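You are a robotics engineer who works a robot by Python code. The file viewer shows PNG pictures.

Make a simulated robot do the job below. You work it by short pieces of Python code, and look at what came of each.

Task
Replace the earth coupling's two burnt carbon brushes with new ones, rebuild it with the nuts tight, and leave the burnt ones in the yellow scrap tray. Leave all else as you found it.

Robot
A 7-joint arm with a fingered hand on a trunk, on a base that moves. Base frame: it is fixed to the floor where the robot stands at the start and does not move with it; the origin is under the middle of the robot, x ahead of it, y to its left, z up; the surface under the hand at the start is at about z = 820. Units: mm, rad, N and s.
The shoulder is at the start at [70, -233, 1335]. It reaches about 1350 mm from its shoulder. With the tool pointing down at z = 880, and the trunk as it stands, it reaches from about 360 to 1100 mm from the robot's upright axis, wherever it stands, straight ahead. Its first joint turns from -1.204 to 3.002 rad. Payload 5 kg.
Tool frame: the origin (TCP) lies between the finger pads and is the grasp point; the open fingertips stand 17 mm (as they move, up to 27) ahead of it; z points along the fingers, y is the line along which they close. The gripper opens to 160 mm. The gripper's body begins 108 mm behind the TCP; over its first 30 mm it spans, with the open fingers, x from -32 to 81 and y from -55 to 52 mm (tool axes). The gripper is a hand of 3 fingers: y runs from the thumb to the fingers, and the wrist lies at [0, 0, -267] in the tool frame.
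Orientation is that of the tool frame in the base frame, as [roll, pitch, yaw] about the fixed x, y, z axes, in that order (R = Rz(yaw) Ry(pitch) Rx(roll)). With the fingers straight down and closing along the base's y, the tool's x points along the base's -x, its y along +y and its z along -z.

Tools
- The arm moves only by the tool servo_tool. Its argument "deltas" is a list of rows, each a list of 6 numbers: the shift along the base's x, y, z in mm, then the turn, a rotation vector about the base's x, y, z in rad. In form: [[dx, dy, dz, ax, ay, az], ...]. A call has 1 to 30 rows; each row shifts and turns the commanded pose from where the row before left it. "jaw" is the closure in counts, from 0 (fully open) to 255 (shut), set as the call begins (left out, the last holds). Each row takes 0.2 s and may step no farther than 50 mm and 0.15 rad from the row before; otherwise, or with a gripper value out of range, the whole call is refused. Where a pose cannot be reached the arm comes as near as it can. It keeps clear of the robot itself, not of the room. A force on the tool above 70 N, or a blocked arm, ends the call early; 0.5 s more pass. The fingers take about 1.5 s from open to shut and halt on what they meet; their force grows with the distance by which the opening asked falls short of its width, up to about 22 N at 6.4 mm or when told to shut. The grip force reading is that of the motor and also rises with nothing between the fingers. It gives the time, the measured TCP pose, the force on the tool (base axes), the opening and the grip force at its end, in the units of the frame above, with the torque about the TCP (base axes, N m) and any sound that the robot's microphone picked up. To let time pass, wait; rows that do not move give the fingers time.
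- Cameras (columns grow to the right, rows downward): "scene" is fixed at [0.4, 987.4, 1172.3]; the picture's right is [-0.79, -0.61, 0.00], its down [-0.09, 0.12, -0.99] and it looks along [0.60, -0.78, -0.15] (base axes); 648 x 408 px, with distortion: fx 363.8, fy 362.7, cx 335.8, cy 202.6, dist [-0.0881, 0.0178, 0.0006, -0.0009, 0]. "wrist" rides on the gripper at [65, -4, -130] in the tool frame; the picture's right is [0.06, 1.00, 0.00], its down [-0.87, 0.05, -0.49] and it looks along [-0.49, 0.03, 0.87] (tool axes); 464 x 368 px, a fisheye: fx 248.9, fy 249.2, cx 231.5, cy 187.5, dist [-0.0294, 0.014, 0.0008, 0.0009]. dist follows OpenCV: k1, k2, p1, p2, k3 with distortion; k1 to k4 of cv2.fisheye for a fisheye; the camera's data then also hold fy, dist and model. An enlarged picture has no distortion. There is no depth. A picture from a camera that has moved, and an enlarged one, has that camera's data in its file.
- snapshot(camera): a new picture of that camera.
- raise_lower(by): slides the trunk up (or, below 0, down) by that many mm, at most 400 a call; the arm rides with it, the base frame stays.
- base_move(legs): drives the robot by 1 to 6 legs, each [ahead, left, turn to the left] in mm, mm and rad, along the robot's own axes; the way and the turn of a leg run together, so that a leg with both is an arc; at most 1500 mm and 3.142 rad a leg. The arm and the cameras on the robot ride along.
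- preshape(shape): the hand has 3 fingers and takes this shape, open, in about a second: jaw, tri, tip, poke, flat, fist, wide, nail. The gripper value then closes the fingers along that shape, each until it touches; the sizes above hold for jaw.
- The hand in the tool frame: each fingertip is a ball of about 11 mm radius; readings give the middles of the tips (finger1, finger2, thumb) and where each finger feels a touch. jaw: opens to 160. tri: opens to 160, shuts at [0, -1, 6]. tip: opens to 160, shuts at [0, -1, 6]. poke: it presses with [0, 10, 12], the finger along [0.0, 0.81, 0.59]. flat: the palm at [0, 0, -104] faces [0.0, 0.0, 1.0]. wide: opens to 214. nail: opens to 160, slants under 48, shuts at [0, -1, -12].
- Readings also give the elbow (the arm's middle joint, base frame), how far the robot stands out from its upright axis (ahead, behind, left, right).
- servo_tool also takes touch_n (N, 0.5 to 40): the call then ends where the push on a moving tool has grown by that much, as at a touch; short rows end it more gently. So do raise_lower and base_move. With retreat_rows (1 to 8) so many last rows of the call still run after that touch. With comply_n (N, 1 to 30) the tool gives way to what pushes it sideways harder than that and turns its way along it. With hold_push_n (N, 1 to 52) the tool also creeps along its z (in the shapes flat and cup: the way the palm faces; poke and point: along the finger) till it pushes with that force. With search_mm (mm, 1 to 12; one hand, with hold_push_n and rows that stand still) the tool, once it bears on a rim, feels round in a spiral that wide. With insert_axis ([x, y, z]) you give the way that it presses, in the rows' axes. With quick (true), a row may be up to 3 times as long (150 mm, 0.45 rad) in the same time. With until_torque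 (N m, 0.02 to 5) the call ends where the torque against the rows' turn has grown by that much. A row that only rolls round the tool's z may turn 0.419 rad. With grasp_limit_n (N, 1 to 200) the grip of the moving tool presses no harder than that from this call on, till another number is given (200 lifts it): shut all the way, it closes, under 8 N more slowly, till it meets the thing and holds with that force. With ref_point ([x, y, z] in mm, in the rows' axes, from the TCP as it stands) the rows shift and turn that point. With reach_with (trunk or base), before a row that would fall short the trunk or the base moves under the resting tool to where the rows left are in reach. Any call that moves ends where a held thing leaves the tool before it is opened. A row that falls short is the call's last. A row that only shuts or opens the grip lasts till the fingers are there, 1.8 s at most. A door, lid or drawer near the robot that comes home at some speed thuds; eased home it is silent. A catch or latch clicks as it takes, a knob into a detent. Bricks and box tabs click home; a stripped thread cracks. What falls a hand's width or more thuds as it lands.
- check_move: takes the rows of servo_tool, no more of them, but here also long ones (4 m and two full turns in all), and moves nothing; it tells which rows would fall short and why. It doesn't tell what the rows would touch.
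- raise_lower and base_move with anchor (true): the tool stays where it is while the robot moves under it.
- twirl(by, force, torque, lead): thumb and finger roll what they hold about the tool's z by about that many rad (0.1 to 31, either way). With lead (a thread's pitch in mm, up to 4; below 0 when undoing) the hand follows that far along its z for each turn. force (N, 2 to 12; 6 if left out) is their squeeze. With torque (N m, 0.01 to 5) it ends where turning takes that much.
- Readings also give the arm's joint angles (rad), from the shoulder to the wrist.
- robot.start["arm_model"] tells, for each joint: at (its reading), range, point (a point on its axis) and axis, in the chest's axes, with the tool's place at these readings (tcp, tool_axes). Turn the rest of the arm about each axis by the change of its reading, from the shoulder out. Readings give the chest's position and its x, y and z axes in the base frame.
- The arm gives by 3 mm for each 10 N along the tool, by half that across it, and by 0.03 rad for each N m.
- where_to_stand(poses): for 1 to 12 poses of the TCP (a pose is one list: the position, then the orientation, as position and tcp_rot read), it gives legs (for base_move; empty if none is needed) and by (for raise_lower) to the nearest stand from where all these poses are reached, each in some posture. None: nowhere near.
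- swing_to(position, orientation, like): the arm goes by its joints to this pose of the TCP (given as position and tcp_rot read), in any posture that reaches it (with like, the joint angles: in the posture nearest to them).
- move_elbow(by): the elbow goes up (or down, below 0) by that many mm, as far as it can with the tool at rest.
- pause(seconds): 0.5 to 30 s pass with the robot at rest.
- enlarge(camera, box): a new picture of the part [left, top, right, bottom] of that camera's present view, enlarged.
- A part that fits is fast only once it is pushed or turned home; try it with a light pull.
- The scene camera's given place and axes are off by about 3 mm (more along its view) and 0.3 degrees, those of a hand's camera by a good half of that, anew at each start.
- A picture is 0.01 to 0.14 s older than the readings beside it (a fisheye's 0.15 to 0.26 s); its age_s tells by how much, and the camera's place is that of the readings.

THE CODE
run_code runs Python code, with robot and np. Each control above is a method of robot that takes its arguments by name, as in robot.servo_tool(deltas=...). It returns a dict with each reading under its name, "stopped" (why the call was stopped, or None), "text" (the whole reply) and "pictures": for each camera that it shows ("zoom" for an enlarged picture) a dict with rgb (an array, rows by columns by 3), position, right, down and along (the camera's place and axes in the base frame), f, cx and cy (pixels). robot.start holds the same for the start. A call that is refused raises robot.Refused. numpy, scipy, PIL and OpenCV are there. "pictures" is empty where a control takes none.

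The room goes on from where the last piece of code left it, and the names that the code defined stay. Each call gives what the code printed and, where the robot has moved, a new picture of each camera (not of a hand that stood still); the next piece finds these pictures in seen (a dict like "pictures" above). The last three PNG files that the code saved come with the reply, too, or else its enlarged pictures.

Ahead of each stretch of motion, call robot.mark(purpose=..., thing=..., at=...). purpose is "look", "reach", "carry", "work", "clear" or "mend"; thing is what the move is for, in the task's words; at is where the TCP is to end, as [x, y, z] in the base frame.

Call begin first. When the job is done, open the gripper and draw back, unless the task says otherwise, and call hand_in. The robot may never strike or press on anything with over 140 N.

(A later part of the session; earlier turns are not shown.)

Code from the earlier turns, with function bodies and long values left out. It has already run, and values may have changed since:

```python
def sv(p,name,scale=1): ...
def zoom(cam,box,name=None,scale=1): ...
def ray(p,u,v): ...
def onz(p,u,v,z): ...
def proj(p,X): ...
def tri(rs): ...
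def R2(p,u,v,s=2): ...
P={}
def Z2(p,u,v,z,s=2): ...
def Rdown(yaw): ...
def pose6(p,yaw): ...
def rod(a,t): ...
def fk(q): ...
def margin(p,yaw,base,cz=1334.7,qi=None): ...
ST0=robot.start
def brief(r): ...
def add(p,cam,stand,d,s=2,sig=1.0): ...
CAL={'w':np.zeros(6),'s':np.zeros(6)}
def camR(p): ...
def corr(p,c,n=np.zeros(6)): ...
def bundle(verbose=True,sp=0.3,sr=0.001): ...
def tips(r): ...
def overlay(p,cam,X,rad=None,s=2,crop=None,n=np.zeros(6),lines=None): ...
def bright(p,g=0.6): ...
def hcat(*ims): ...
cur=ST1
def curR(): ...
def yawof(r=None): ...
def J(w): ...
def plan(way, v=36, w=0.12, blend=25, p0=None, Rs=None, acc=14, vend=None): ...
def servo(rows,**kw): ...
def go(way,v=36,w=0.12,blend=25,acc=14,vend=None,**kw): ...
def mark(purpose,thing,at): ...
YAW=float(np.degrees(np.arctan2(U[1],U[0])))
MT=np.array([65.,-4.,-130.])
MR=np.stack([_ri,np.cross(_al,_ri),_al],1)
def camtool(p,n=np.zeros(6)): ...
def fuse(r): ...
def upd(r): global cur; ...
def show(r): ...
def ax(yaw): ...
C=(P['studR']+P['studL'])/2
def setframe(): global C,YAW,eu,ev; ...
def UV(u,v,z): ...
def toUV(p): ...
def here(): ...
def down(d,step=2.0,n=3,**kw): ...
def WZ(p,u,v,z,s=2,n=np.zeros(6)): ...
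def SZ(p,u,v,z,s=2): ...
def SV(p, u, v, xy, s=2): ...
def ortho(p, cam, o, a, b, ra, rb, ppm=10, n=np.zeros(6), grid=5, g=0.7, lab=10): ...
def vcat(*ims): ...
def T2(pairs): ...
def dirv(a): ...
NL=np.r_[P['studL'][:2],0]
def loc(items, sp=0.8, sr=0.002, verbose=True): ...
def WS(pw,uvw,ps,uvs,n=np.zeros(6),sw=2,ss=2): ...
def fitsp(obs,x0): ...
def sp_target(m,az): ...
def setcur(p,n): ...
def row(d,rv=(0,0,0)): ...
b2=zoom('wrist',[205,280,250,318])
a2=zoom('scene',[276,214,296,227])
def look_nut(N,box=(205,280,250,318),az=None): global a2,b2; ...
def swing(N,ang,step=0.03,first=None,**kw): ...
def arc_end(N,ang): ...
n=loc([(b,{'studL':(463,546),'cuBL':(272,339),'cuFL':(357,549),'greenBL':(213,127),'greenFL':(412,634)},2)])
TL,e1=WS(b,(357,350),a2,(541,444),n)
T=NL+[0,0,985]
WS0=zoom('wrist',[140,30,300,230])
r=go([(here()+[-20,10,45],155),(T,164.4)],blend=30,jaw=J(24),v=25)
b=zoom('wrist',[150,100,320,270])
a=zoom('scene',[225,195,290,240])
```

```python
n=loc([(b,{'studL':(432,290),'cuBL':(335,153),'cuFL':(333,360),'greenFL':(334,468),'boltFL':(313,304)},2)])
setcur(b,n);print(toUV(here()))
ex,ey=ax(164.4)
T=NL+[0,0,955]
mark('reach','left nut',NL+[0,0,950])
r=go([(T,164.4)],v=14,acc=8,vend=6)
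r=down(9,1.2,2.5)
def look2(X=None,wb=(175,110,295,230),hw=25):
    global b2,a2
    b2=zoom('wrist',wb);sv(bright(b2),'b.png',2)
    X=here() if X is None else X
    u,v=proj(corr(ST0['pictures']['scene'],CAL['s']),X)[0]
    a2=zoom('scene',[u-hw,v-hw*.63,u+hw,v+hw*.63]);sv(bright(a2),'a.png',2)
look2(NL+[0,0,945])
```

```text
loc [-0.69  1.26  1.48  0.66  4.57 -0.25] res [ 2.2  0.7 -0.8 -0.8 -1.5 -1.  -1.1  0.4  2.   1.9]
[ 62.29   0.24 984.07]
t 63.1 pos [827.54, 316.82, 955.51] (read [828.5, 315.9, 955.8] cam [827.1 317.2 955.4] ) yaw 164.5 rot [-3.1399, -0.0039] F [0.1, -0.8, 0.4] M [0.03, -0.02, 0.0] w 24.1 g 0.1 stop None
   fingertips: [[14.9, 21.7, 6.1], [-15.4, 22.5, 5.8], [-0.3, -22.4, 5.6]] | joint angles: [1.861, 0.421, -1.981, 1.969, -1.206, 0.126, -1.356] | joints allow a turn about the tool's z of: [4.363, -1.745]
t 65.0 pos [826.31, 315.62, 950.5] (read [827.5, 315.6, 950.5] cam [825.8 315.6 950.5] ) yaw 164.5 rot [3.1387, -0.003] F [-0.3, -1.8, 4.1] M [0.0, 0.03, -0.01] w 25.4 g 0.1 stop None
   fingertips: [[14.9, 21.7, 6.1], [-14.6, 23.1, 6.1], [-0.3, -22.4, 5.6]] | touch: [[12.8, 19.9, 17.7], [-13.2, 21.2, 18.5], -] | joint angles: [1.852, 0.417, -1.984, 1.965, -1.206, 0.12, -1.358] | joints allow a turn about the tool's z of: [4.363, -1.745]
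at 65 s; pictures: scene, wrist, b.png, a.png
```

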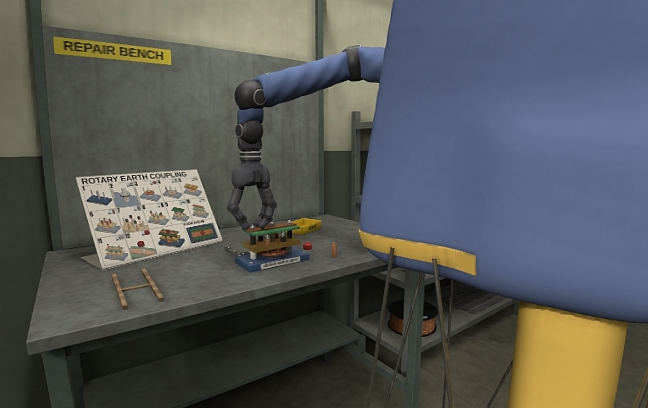

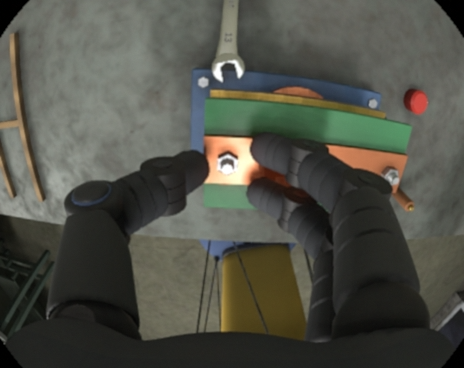

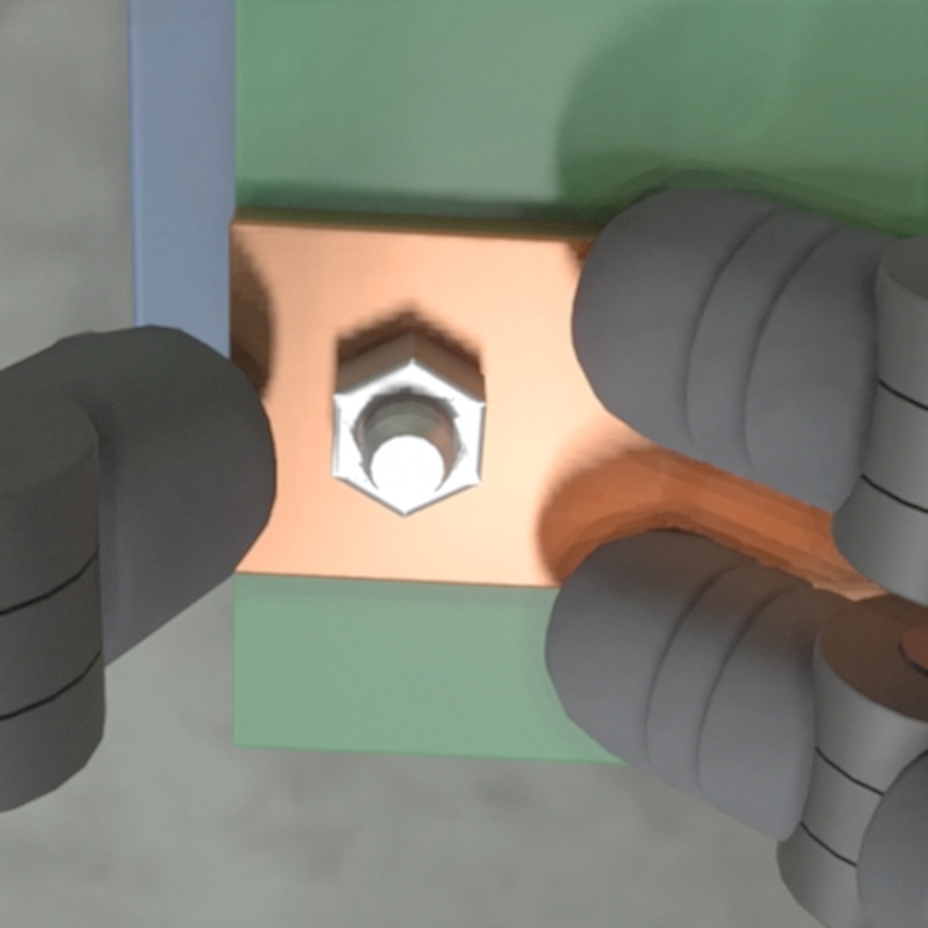

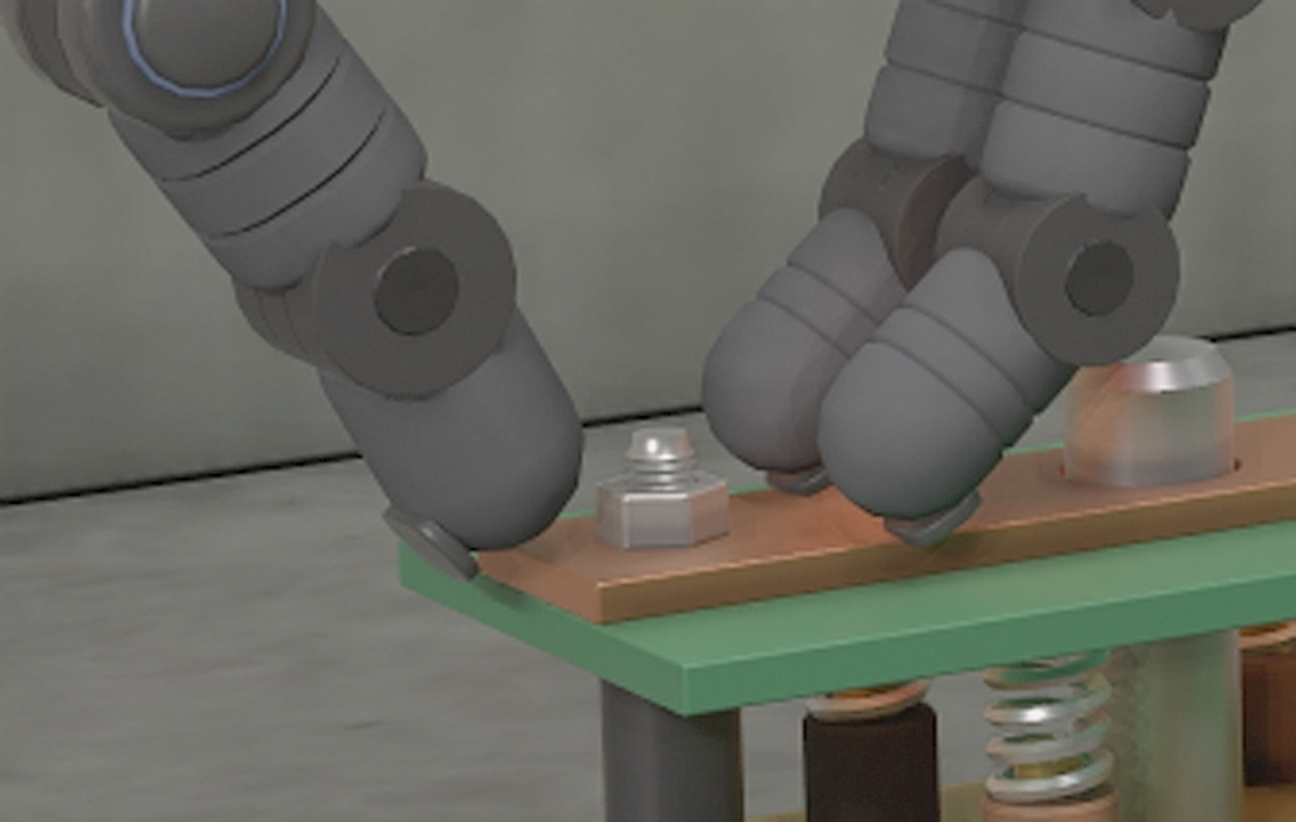

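```python
mark('work','left nut',NL+[0,0,952])
r=servo([row(-1.2*ey+[0,0,2.2])])
r=upd(robot.twirl(by=-1.5,force=10));show(r)
look2(NL+[0,0,945])
```

```text
t 65.4 pos [826.68, 315.91, 950.26] (read [826.9, 316.0, 950.2] cam [826.6 315.9 950.3] ) yaw 164.5 rot [3.1374, -0.0021] F [0.0, -0.5, 2.2] M [-0.01, 0.01, 0.03] w 24.9 g 0.0 stop None
   fingertips: [[14.9, 21.7, 6.1], [-14.6, 23.1, 6.1], [-0.3, -22.4, 5.6]] | touch: [-, [-13.4, 21.0, 17.5], -] | joint angles: [1.852, 0.415, -1.984, 1.962, -1.208, 0.122, -1.356] | joints allow a turn about the tool's z of: [4.363, -1.745]
t 68.9 pos [828.37, 322.04, 950.61] (read [829.1, 321.1, 950.2] cam [828.1 322.4 950.8] ) yaw 164.6 rot [3.1407, -0.0001] F [0.3, 1.6, 0.1] M [0.02, 0.02, 0.0] w 0.0 g 10.0 stop the jaws are shut, and hold nothing
   mean force: [0.77, 3.21, 0.54] | fingertips: [[14.6, 5.2, 3.5], [-14.8, 3.8, 5.6], [0.2, -7.7, 3.7]] | joint angles: [1.85, 0.408, -1.981, 1.958, -1.208, 0.124, -1.356] | fingers rolled: 0.0 | strokes: 0 | stopped: the jaws are shut, and hold nothing
at 69 s; pictures: scene, wrist, b.png, a.png
```

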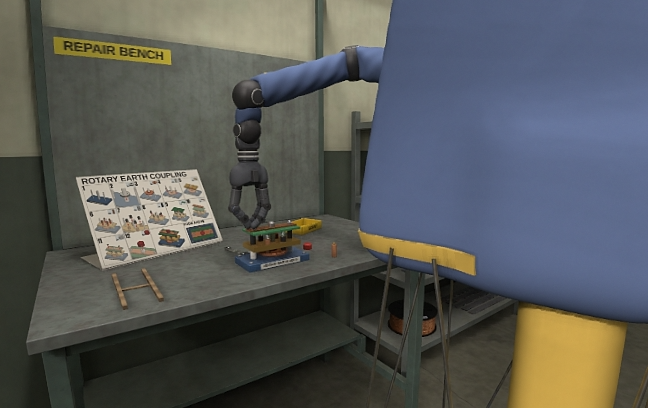

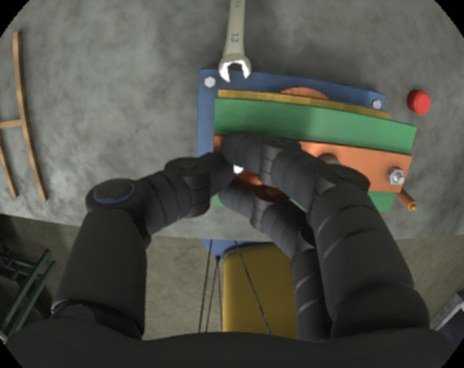

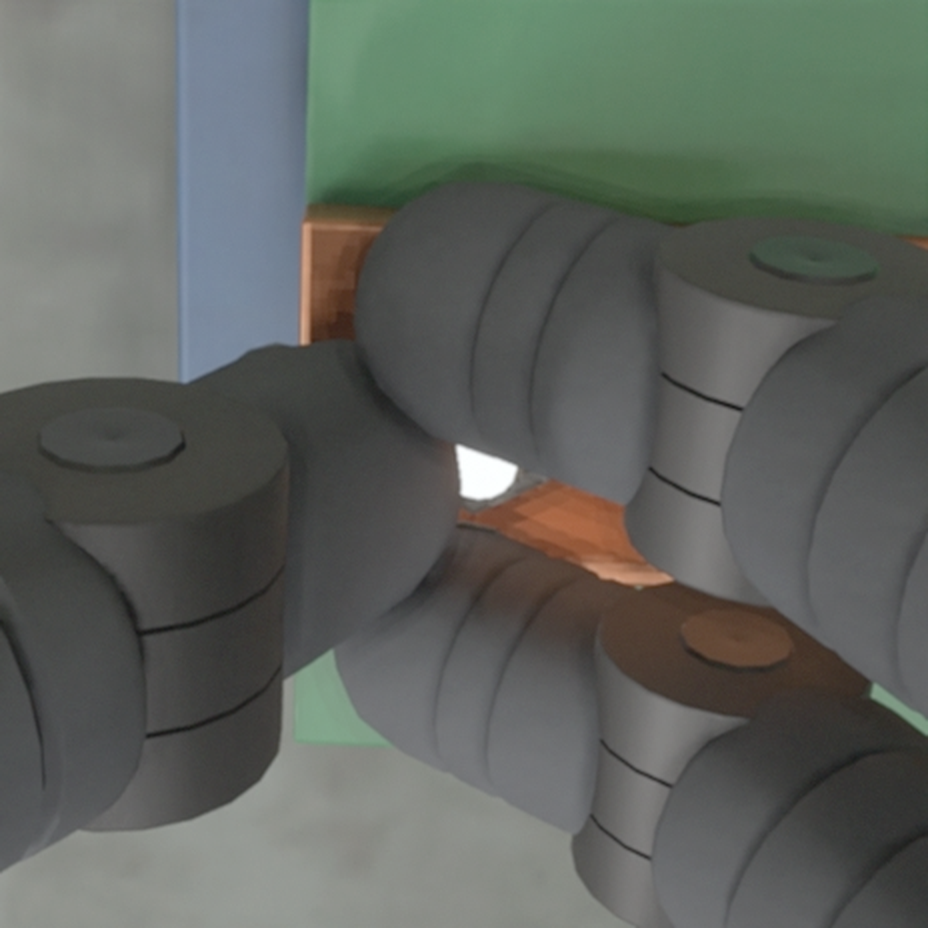

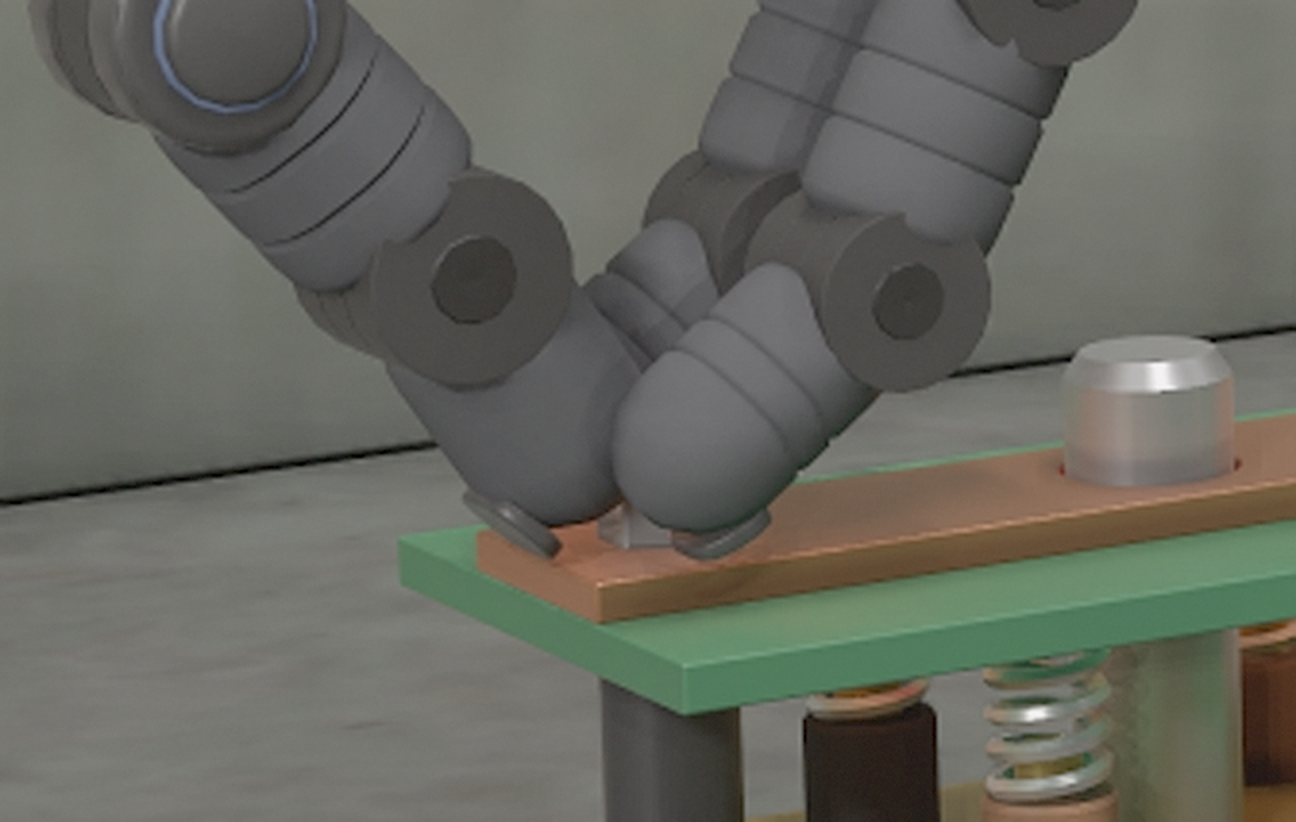

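```python
def nutpose(N,yaw,z,off=(7.5,-0.5)):
    ex,ey=ax(yaw);return np.r_[(N-off[0]*ex-off[1]*ey)[:2],z]
mark('mend','left nut',nutpose(NL,137.2,957))
r=go([(here()+[0,0,14],164),(nutpose(NL,137.2,981),137.2)],v=14,acc=8,blend=8,jaw=J(14))
r=upd(robot.preshape(shape='jaw'));show(r)
r=servo([[0]*6],jaw=J(22),grasp_limit_n=200)
b=zoom('wrist',[150,100,320,270]);sv(bright(b),'b.png',2)
a=zoom('scene',[225,195,290,240]);sv(bright(a),'c.png',2)
```

```text
t 70.4 pos [819.56, 320.17, 979.5] (read [819.7, 320.3, 979.2] cam [819.5 320.1 979.6] ) yaw 137.4 rot [-3.1398, 0.002] F [0.2, -0.1, -0.5] M [0.0, 0.0, 0.02] w 13.7 g 0.1 stop None
   fingertips: [[14.4, 17.1, 6.0], [-14.9, 17.6, 6.2], [0.2, -19.0, 4.7]] | joint angles: [1.895, 0.419, -1.974, 1.99, -1.208, 0.159, -0.86] | joints allow a turn about the tool's z of: [3.84, -2.269]
t 71.3 pos [819.52, 320.47, 979.6] (read [819.7, 320.6, 979.3] cam [819.4 320.4 979.7] ) yaw 137.5 rot [-3.1404, 0.002] F [-0.6, -0.3, -0.5] M [0.01, 0.03, -0.02] w 159.4 g 0.0 stop None
   fingertips: [[14.9, 87.6, 6.5], [-14.8, 86.0, 7.6], [0.9, -88.5, 5.4]] | joint angles: [1.895, 0.419, -1.974, 1.99, -1.208, 0.161, -0.862]
t 74.2 pos [820.13, 320.31, 979.59] (read [819.7, 320.6, 979.3] cam [820.3 320.2 979.7] ) yaw 137.5 rot [-3.1395, 0.0002] F [-0.6, -0.1, -0.1] M [0.04, -0.01, 0.0] w 20.3 g 0.1 stop None
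   mean force: [0.04, -0.06, -0.05] | fingertips: [[14.5, 15.8, 5.0], [-14.7, 16.1, 5.6], [-0.5, -18.5, 2.7]] | joint angles: [1.895, 0.419, -1.974, 1.99, -1.208, 0.161, -0.862] | joints allow a turn about the tool's z of: [3.84, -2.269]
at 74 s; pictures: scene, wrist, b.png, c.png
```

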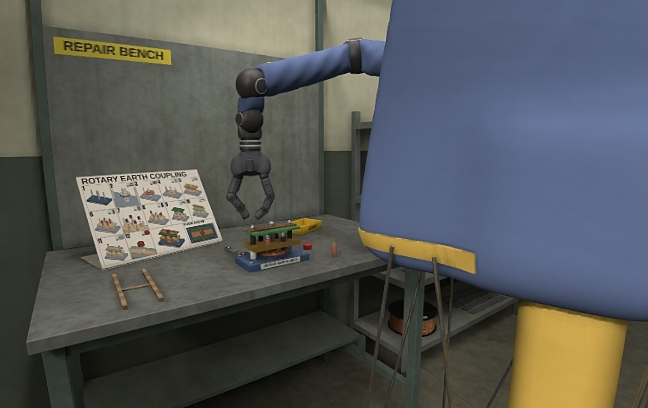

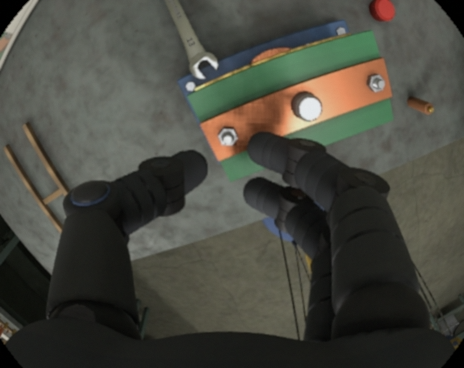

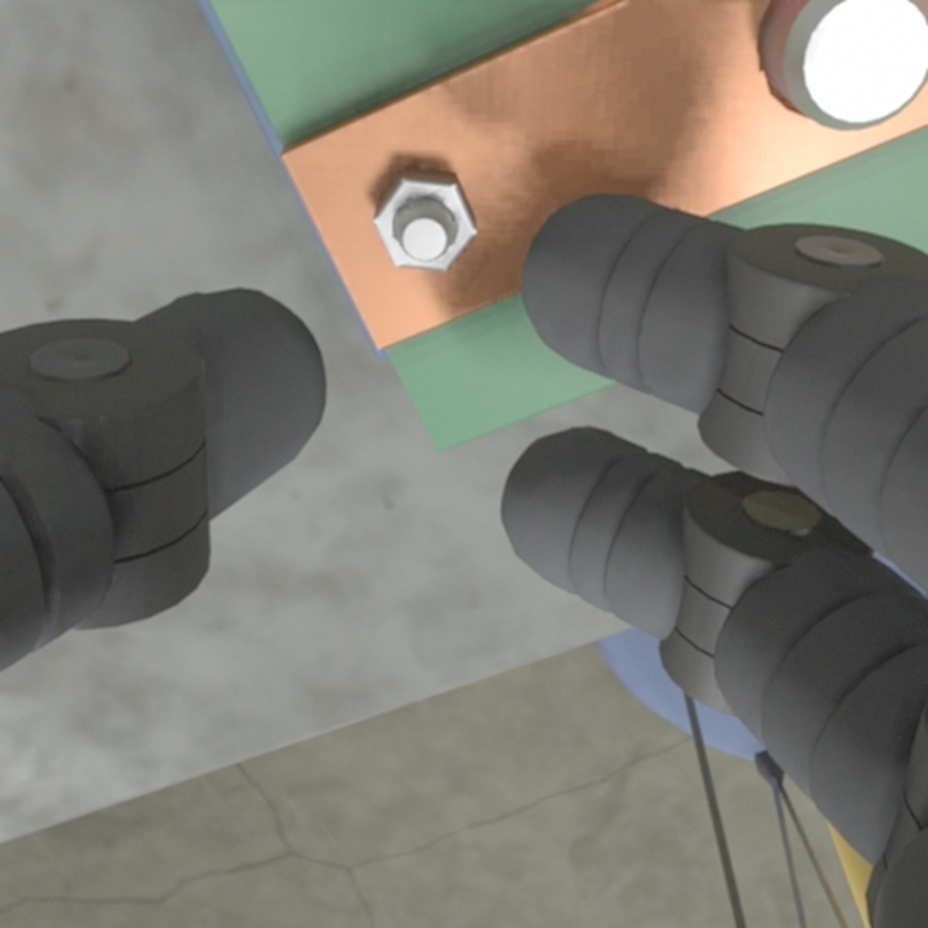

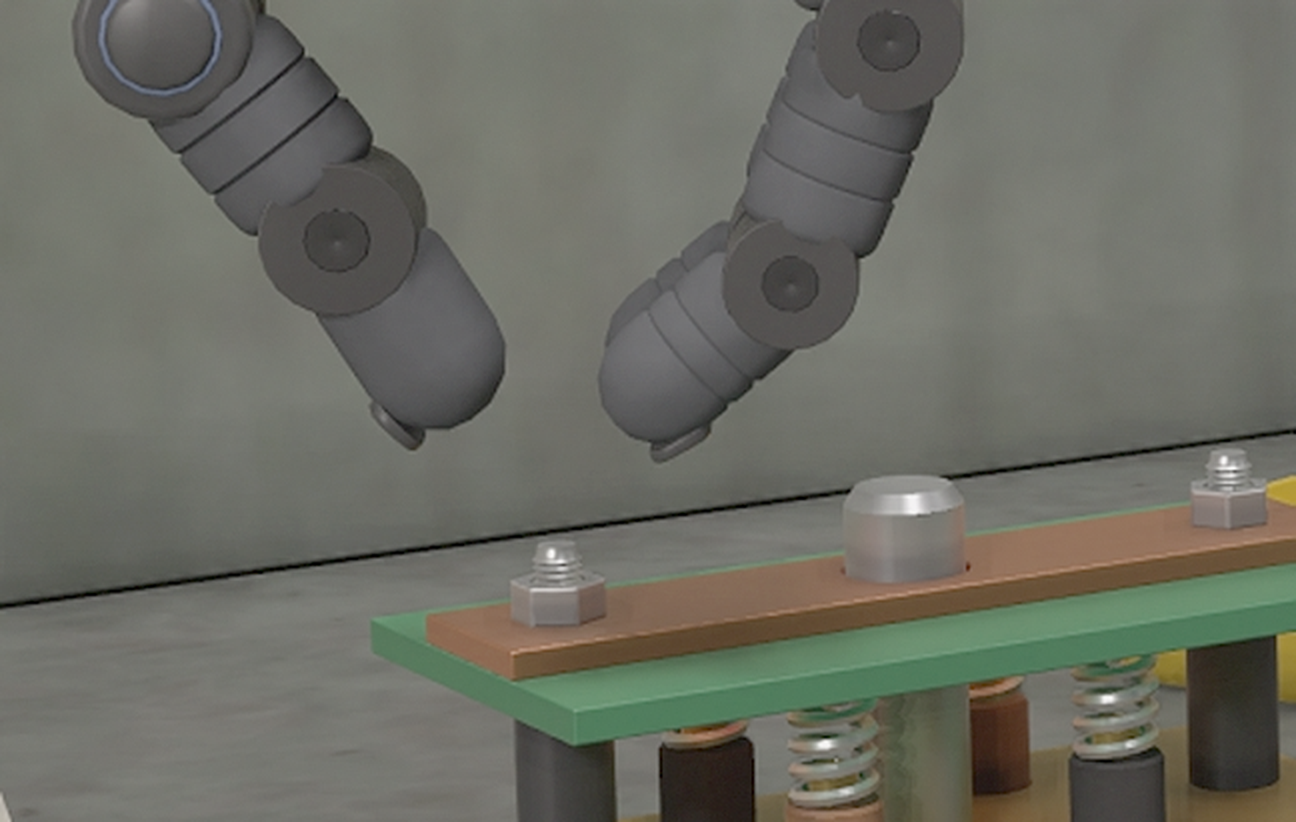

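```python
n=loc([(b,{'studL':(425,237),'cuBL':(283,153),'cuFL':(380,350),'greenFL':(439,452)},2)])
setcur(b,n);print(here(),nutpose(NL,137.2,951))
mark('reach','left nut',nutpose(NL,137.2,951))
r=go([(nutpose(NL,137.2,950.8),137.2)],v=10,acc=6,vend=3)
look2(NL+[0,0,945])
```

```text
loc [-1.53  0.93  0.21  0.92  0.66 -0.09] res [ 1.6  1.1 -0.6  0.6 -0.6 -1.1 -0.2 -0.3]
[818.7  321.24 979.99] [820.39 321.04 951.  ]
t 75.6 pos [821.33, 319.64, 951.18] (read [823.0, 318.9, 950.9] cam [820.6 320.  951.3] ) yaw 137.0 rot [3.1385, -0.0011] F [-0.6, 0.2, -0.4] M [-0.01, 0.03, 0.0] w 22.2 g 0.0 stop None
   fingertips: [[15.4, 21.3, 5.6], [-14.4, 21.8, 6.5], [0.1, -22.5, 5.5]] | joint angles: [1.868, 0.407, -2.002, 1.976, -1.187, 0.129, -0.859] | joints allow a turn about the tool's z of: [3.84, -2.269]
at 76 s; pictures: scene, wrist, b.png, a.png
```

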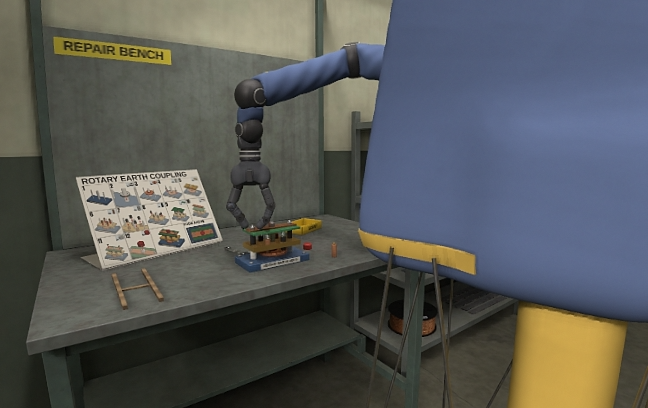

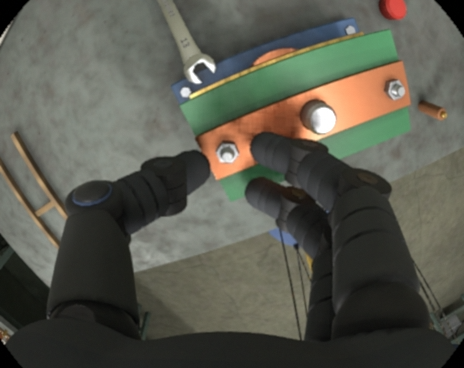

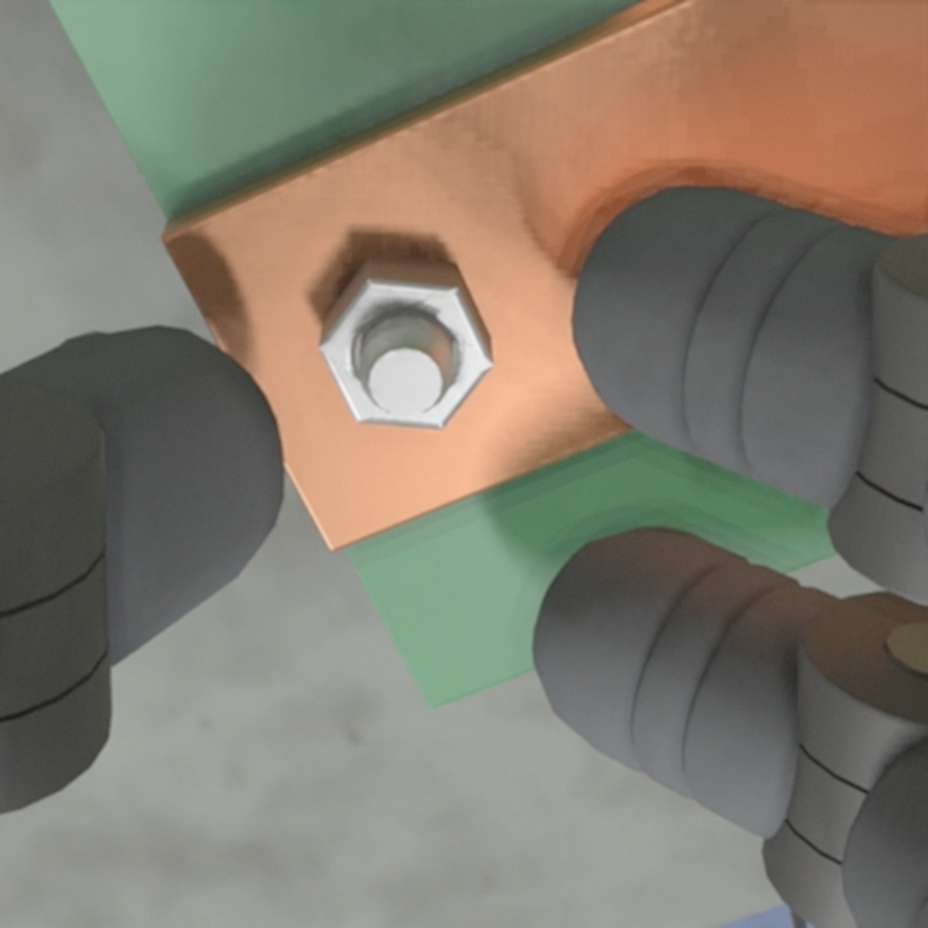

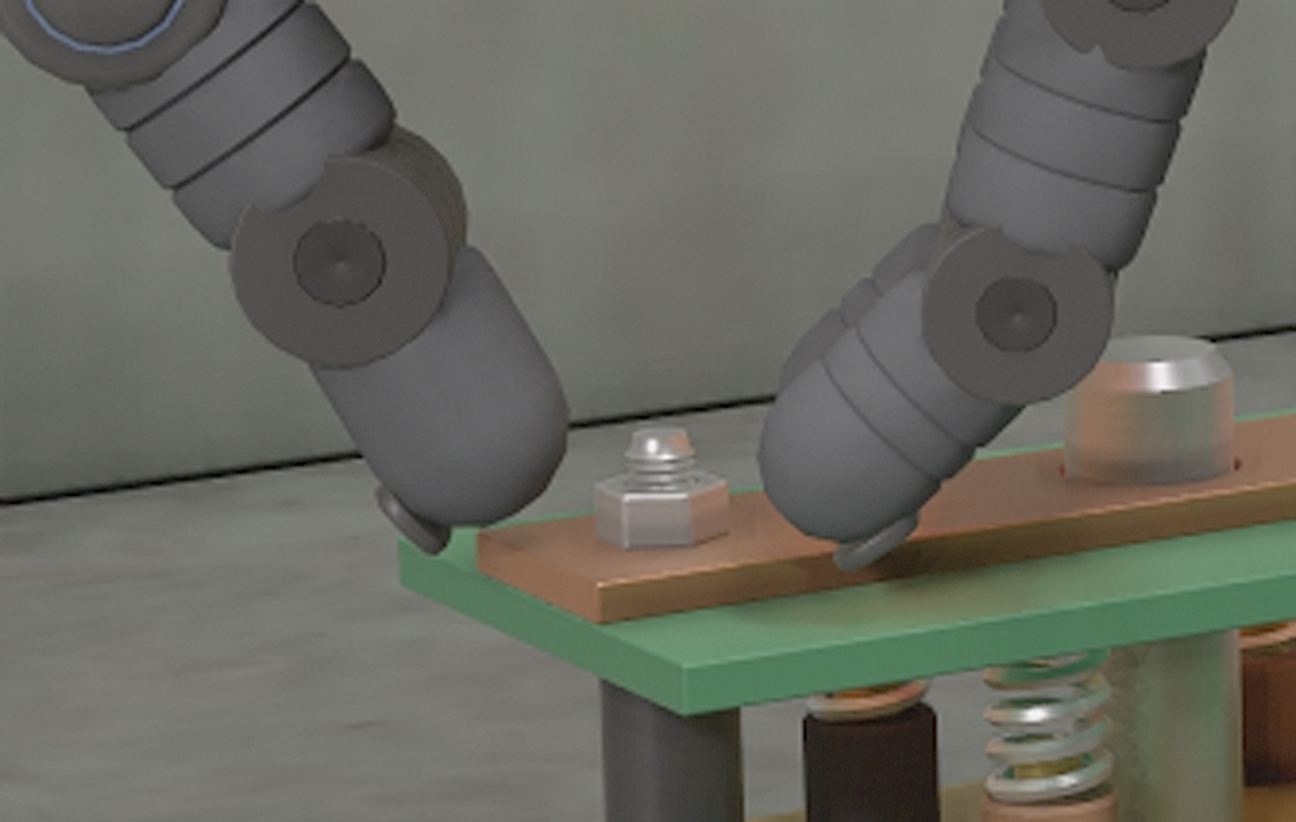

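```python
def toolpic(p):
    q=dict(p);q['position']=MT.copy();q['right'],q['down'],q['along']=MR.T;return corr(q,CAL['w'])
def TZ(p,u,v,z,s=2): return onz(toolpic(p),(u+.5)/s-.5,(v+.5)/s-.5,z)
print('stud in tool',TZ(b2,406,382,951-944.1),'nut',TZ(b2,406,353,951-938.5))
print(proj(toolpic(b2),np.array(cur['fingertips']))*2)
mark('work','left nut',here())
r=servo([[0]*6],jaw=255)
look2(NL+[0,0,945])
```

```text
stud in tool [ 7.52 -1.5   6.9 ] nut [ 7.84 -1.59 12.5 ]
[[695.66 311.56]
 [656.38 628.06]
 [148.58 457.27]]
t 77.3 pos [821.19, 319.99, 951.04] (read [822.2, 320.2, 952.0] cam [820.8 319.9 950.6] ) yaw 137.0 rot [3.1392, -0.0033] F [-0.5, 0.9, 1.9] M [-0.05, 0.0, 0.01] w 0.0 g 5.3 stop None
   mean force: [0.26, 0.2, 0.72] | fingertips: [[14.8, 7.9, 5.8], [-15.6, 5.8, 5.4], [-0.2, -11.7, 5.1]] | touch: [[10.5, 2.8, 13.1], -, [5.0, -2.9, 8.4]] | joint angles: [1.869, 0.407, -2.002, 1.976, -1.187, 0.129, -0.859] | joints allow a turn about the tool's z of: [3.84, -2.269]
at 77 s; pictures: scene, wrist, b.png, a.png
```

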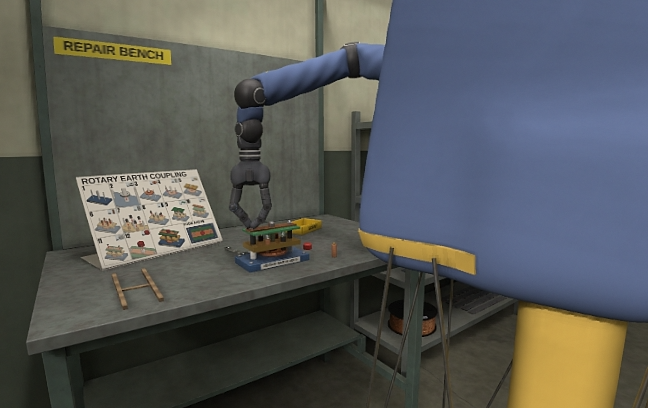

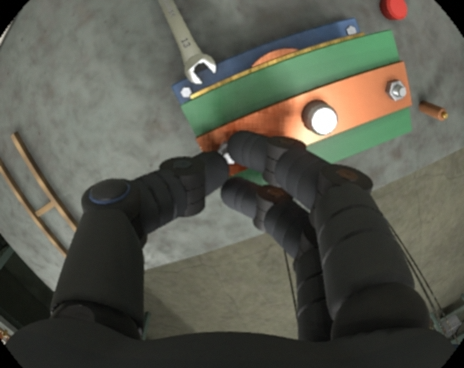

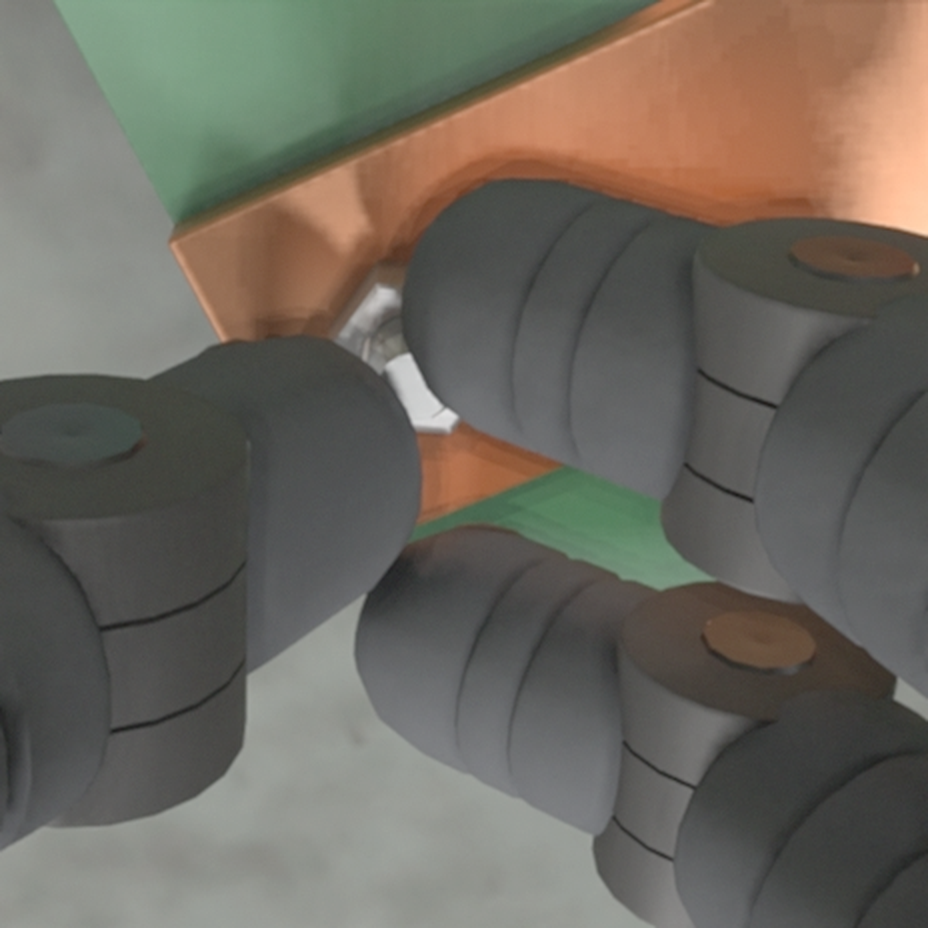

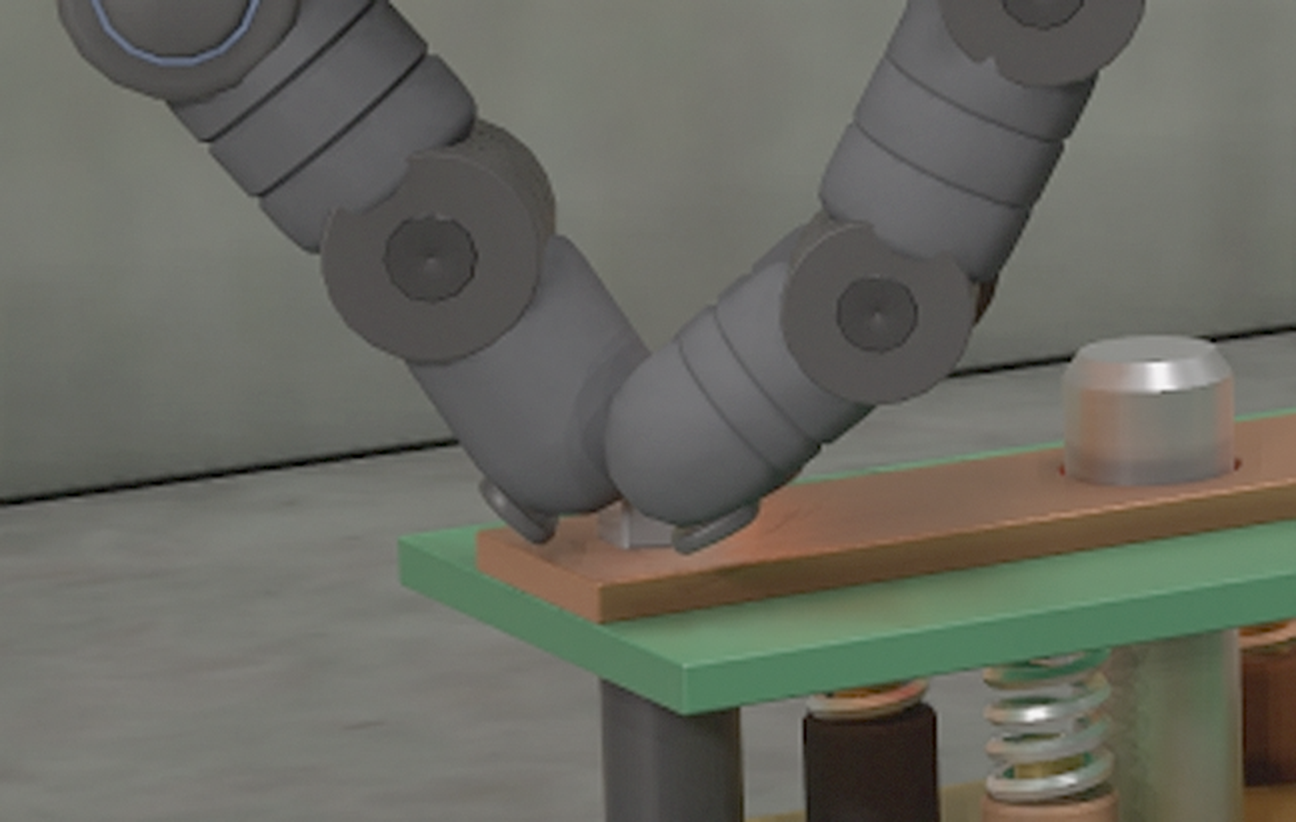

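```python
OFF=(8.0,-0.5)
def spinrows(dang,dz=None,wmax=0.33,acc=0.14,shift=None):
    # rows that turn by dang about the upright, eased in and out; dz(f) gives the height at the fraction f
    L=abs(dang)
    for n in range(1,60):
        st=np.array([min(wmax,acc*(i+1),acc*(n-i)) for i in range(n)])
        if st.sum()>=L: break
    st*=L/st.sum();f=np.r_[0,np.cumsum(st)]/L;z=np.array([dz(x) for x in f]) if dz else 0*f
    sh=np.zeros(3) if shift is None else np.array(shift)
    return [row(sh*(f[i+1]-f[i])+[0,0,z[i+1]-z[i]],(0,0,np.sign(dang)*st[i])) for i in range(n)]
def refnut(off=None):
    off=OFF if off is None else off
    v=curR().apply([off[0],off[1],0]);return [float(v[0]),float(v[1]),0.]
mark('mend','left nut',nutpose(NL,-75.6,950,OFF))
r=servo([[0]*6],jaw=J(12))
r=servo(spinrows(np.radians(-75.6-yawof()),lambda f:28*min(1,(f*4)**0.7)),ref_point=refnut(),quick=True)
r=upd(robot.preshape(shape='nail'));show(r)
r=servo([[0]*6]*3+[[0,0,-3,0,0,0],[0,0,-6,0,0,0],[0,0,-6,0,0,0],[0,0,-6,0,0,0],[0,0,-4,0,0,0]],jaw=J(16))
look2(NL+[0,0,950],wb=(160,90,310,240),hw=32)
```

```text
t 78.6 pos [821.75, 319.91, 951.1] (read [822.3, 319.4, 951.9] cam [821.5 320.1 950.8] ) yaw 137.0 rot [3.1384, -0.002] F [0.5, -0.2, -0.1] M [0.0, -0.01, -0.04] w 11.2 g 0.0 stop None
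   mean force: [0.04, 0.48, 1.38] | fingertips: [[14.6, 16.7, 7.0], [-14.7, 16.1, 7.0], [0.4, -17.6, 4.9]] | joint angles: [1.869, 0.407, -2.002, 1.976, -1.187, 0.127, -0.859] | joints allow a turn about the tool's z of: [3.84, -2.269]
t 81.6 pos [828.32, 308.49, 979.28] (read [829.4, 307.4, 979.3] cam [827.9 309.  979.3] ) yaw -75.6 rot [3.1357, -0.0065] F [-0.5, -0.8, 0.0] M [0.0, -0.01, 0.01] w 11.7 g 0.0 stop None
   fingertips: [[14.6, 16.7, 7.0], [-14.9, 15.7, 6.2], [0.4, -17.6, 4.9]] | joint angles: [1.859, 0.452, -1.93, 1.976, -1.253, 0.14, 2.819] | joints allow a turn about the tool's z of: [0.175, -5.934]
t 82.5 pos [829.88, 308.62, 979.82] (read [831.5, 308.4, 978.5] cam [829.2 308.7 980.4] ) yaw -75.4 rot [3.1348, -0.0061] F [0.2, -1.0, 0.3] M [0.02, -0.01, -0.03] w 158.9 g 0.0 stop None
   fingertips: [[14.8, 85.3, 8.0], [-14.8, 85.7, 8.9], [0.0, -89.7, 5.7]] | joint angles: [1.859, 0.452, -1.93, 1.974, -1.255, 0.14, 2.813]
t 87.1 pos [829.0, 308.35, 954.97] (read [830.1, 308.3, 955.5] cam [828.5 308.4 954.7] ) yaw -75.5 rot [3.1349, -0.0054] F [0.0, 0.2, 1.0] M [-0.02, 0.01, -0.04] w 15.9 g 0.1 stop None
   fingertips: [[14.8, 18.1, -11.8], [-14.9, 18.9, -11.7], [-0.1, -19.9, -13.4]] | joint angles: [1.836, 0.447, -1.955, 1.969, -1.23, 0.112, 2.812] | joints allow a turn about the tool's z of: [0.175, -5.934]
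at 87 s; pictures: scene, wrist, b.png, a.png
```

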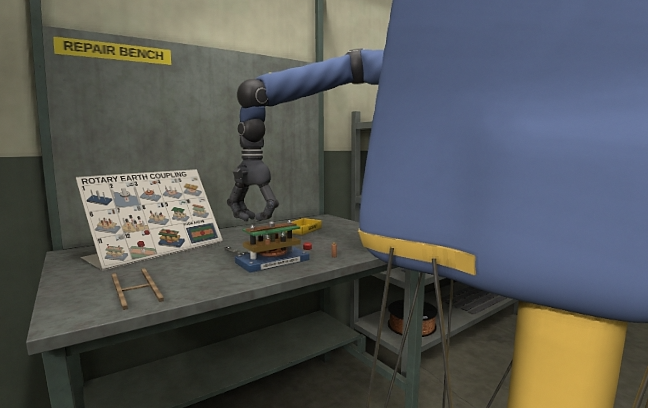

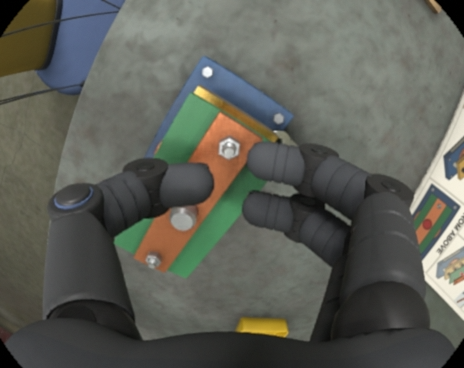

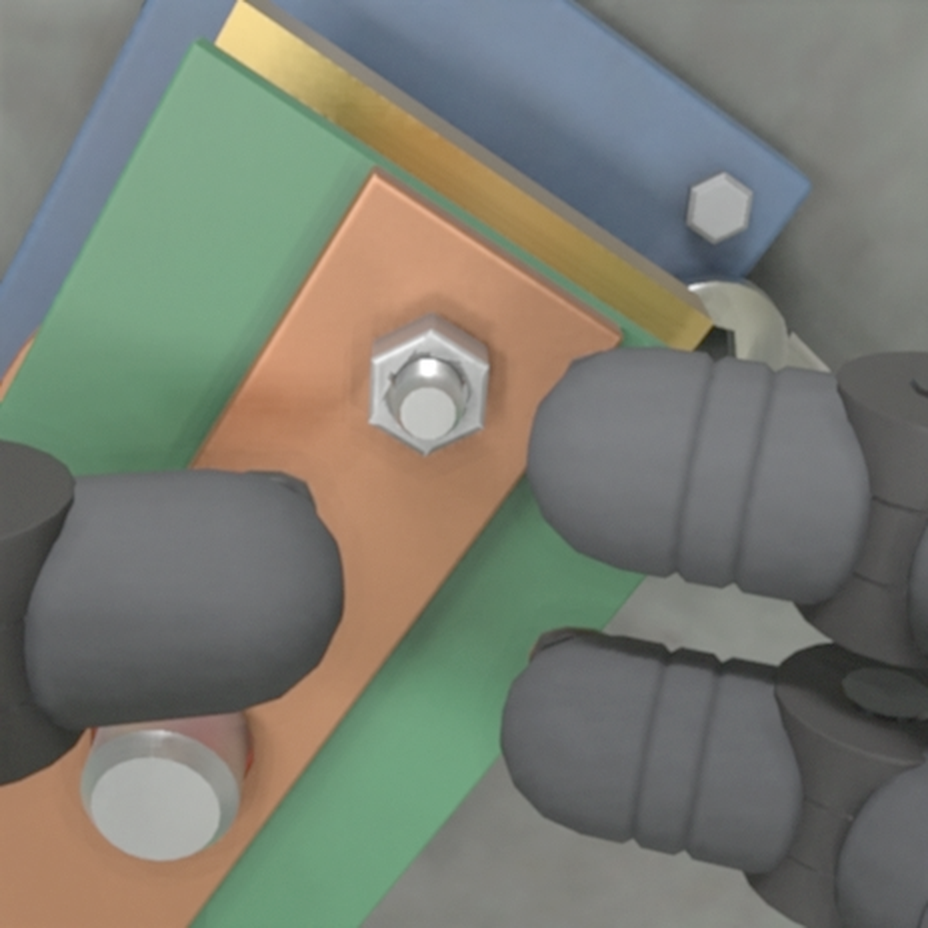

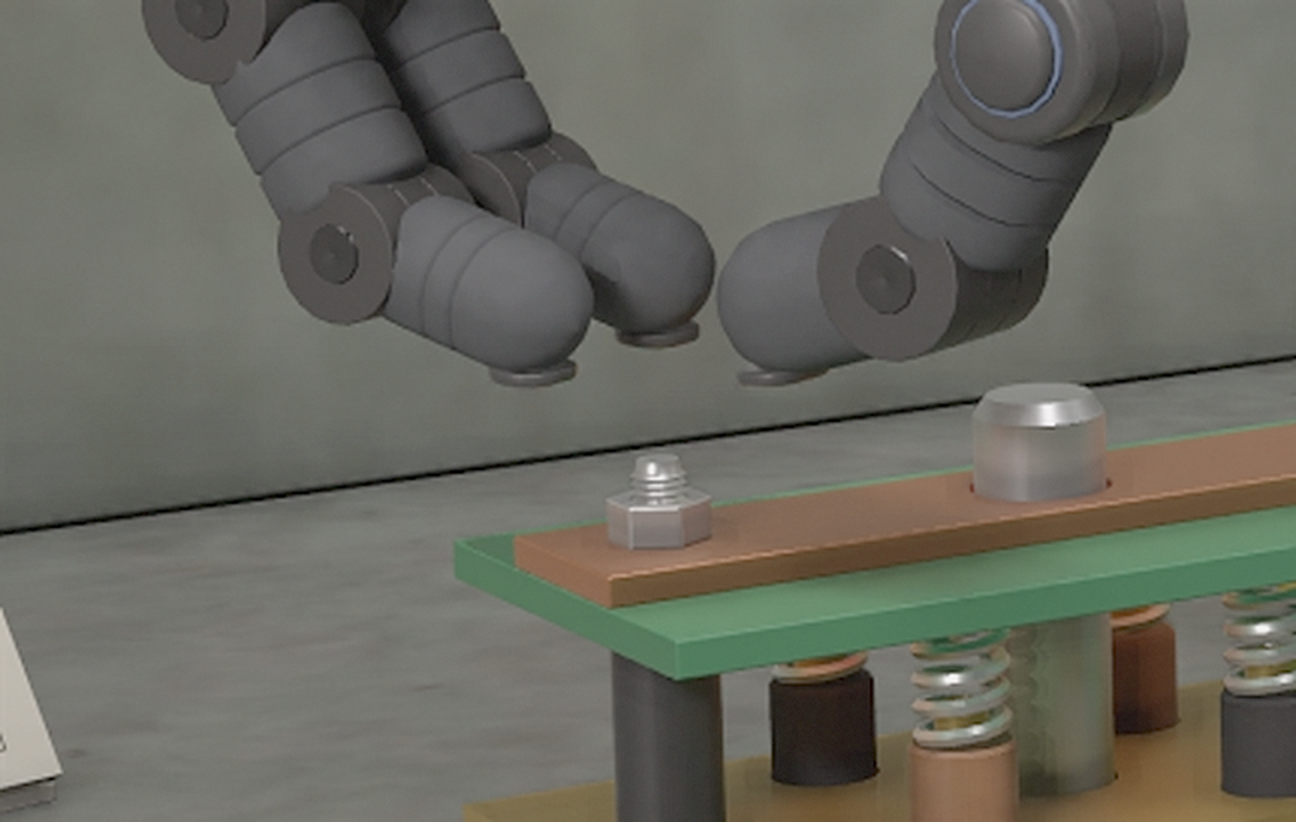

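```python
add(b2,'w',7,{'studL':(428,414),'cuFL':(375,170),'cuBL':(624,336),'greenFL':(196,41),'boltBL':(720,208),'amberFL':(240,1)})
NZ=bundle(False,sp=1.0,sr=0.002);print(CAL['w']*[1,1,1,1e3,1e3,1e3],NZ[7]);setframe();print(C,YAW,P['studL'],P['studR'])
NR=np.r_[P['studR'][:2],0];NL=np.r_[P['studL'][:2],0]
setcur(b2,NZ[7]);print(here(),TZ(b2,428,414,here()[2]-944.1))
T=nutpose(NL,-75.6,932.6,OFF)
mark('reach','left nut',T)
r=go([(T,-75.6)],v=8,acc=5,vend=3)
r=servo([[0]*6],jaw=255)
look2(NL+[0,0,945],wb=(175,110,295,230))
```

```text
[ 1.48  0.96 -1.59 -0.35  0.02  2.27] [ 0.26 -0.45  0.15 -0.    0.   -0.  ]
[809.5  256.64 944.23] 74.41238075916468 [826.16 316.37 944.2 ] [792.84 196.92 944.25]
[828.74 307.88 954.9 ] [ 8.72 -0.42 10.8 ]
t 88.7 pos [829.87, 308.59, 931.73] (read [830.5, 307.8, 931.6] cam [829.6 308.9 931.8] ) yaw -76.0 rot [-3.1388, 0.0039] F [0.8, 0.0, -0.6] M [0.01, 0.03, 0.01] w 15.9 g 0.1 stop None
   fingertips: [[14.8, 18.1, -11.8], [-14.9, 18.9, -11.7], [-0.1, -19.9, -13.4]] | joint angles: [1.806, 0.433, -1.965, 1.95, -1.227, 0.086, 2.812] | joints allow a turn about the tool's z of: [0.175, -5.934]
t 89.8 pos [829.63, 308.76, 931.89] (read [830.3, 308.0, 931.8] cam [829.3 309.1 931.9] ) yaw -75.8 rot [-3.1387, 0.0024] F [0.0, -0.2, 0.7] M [0.01, 0.05, 0.01] w 4.0 g 7.0 stop None
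   mean force: [0.04, -0.21, 0.23] | fingertips: [[15.0, 11.9, -12.9], [-15.8, 7.6, -11.6], [0.1, -16.1, -13.5]] | touch: [[9.6, 5.3, -3.1], -, [6.3, -8.2, -3.3]] | joint angles: [1.806, 0.433, -1.965, 1.95, -1.227, 0.087, 2.81] | joints allow a turn about the tool's z of: [0.175, -5.934]
at 90 s; pictures: scene, wrist, b.png, a.png
```

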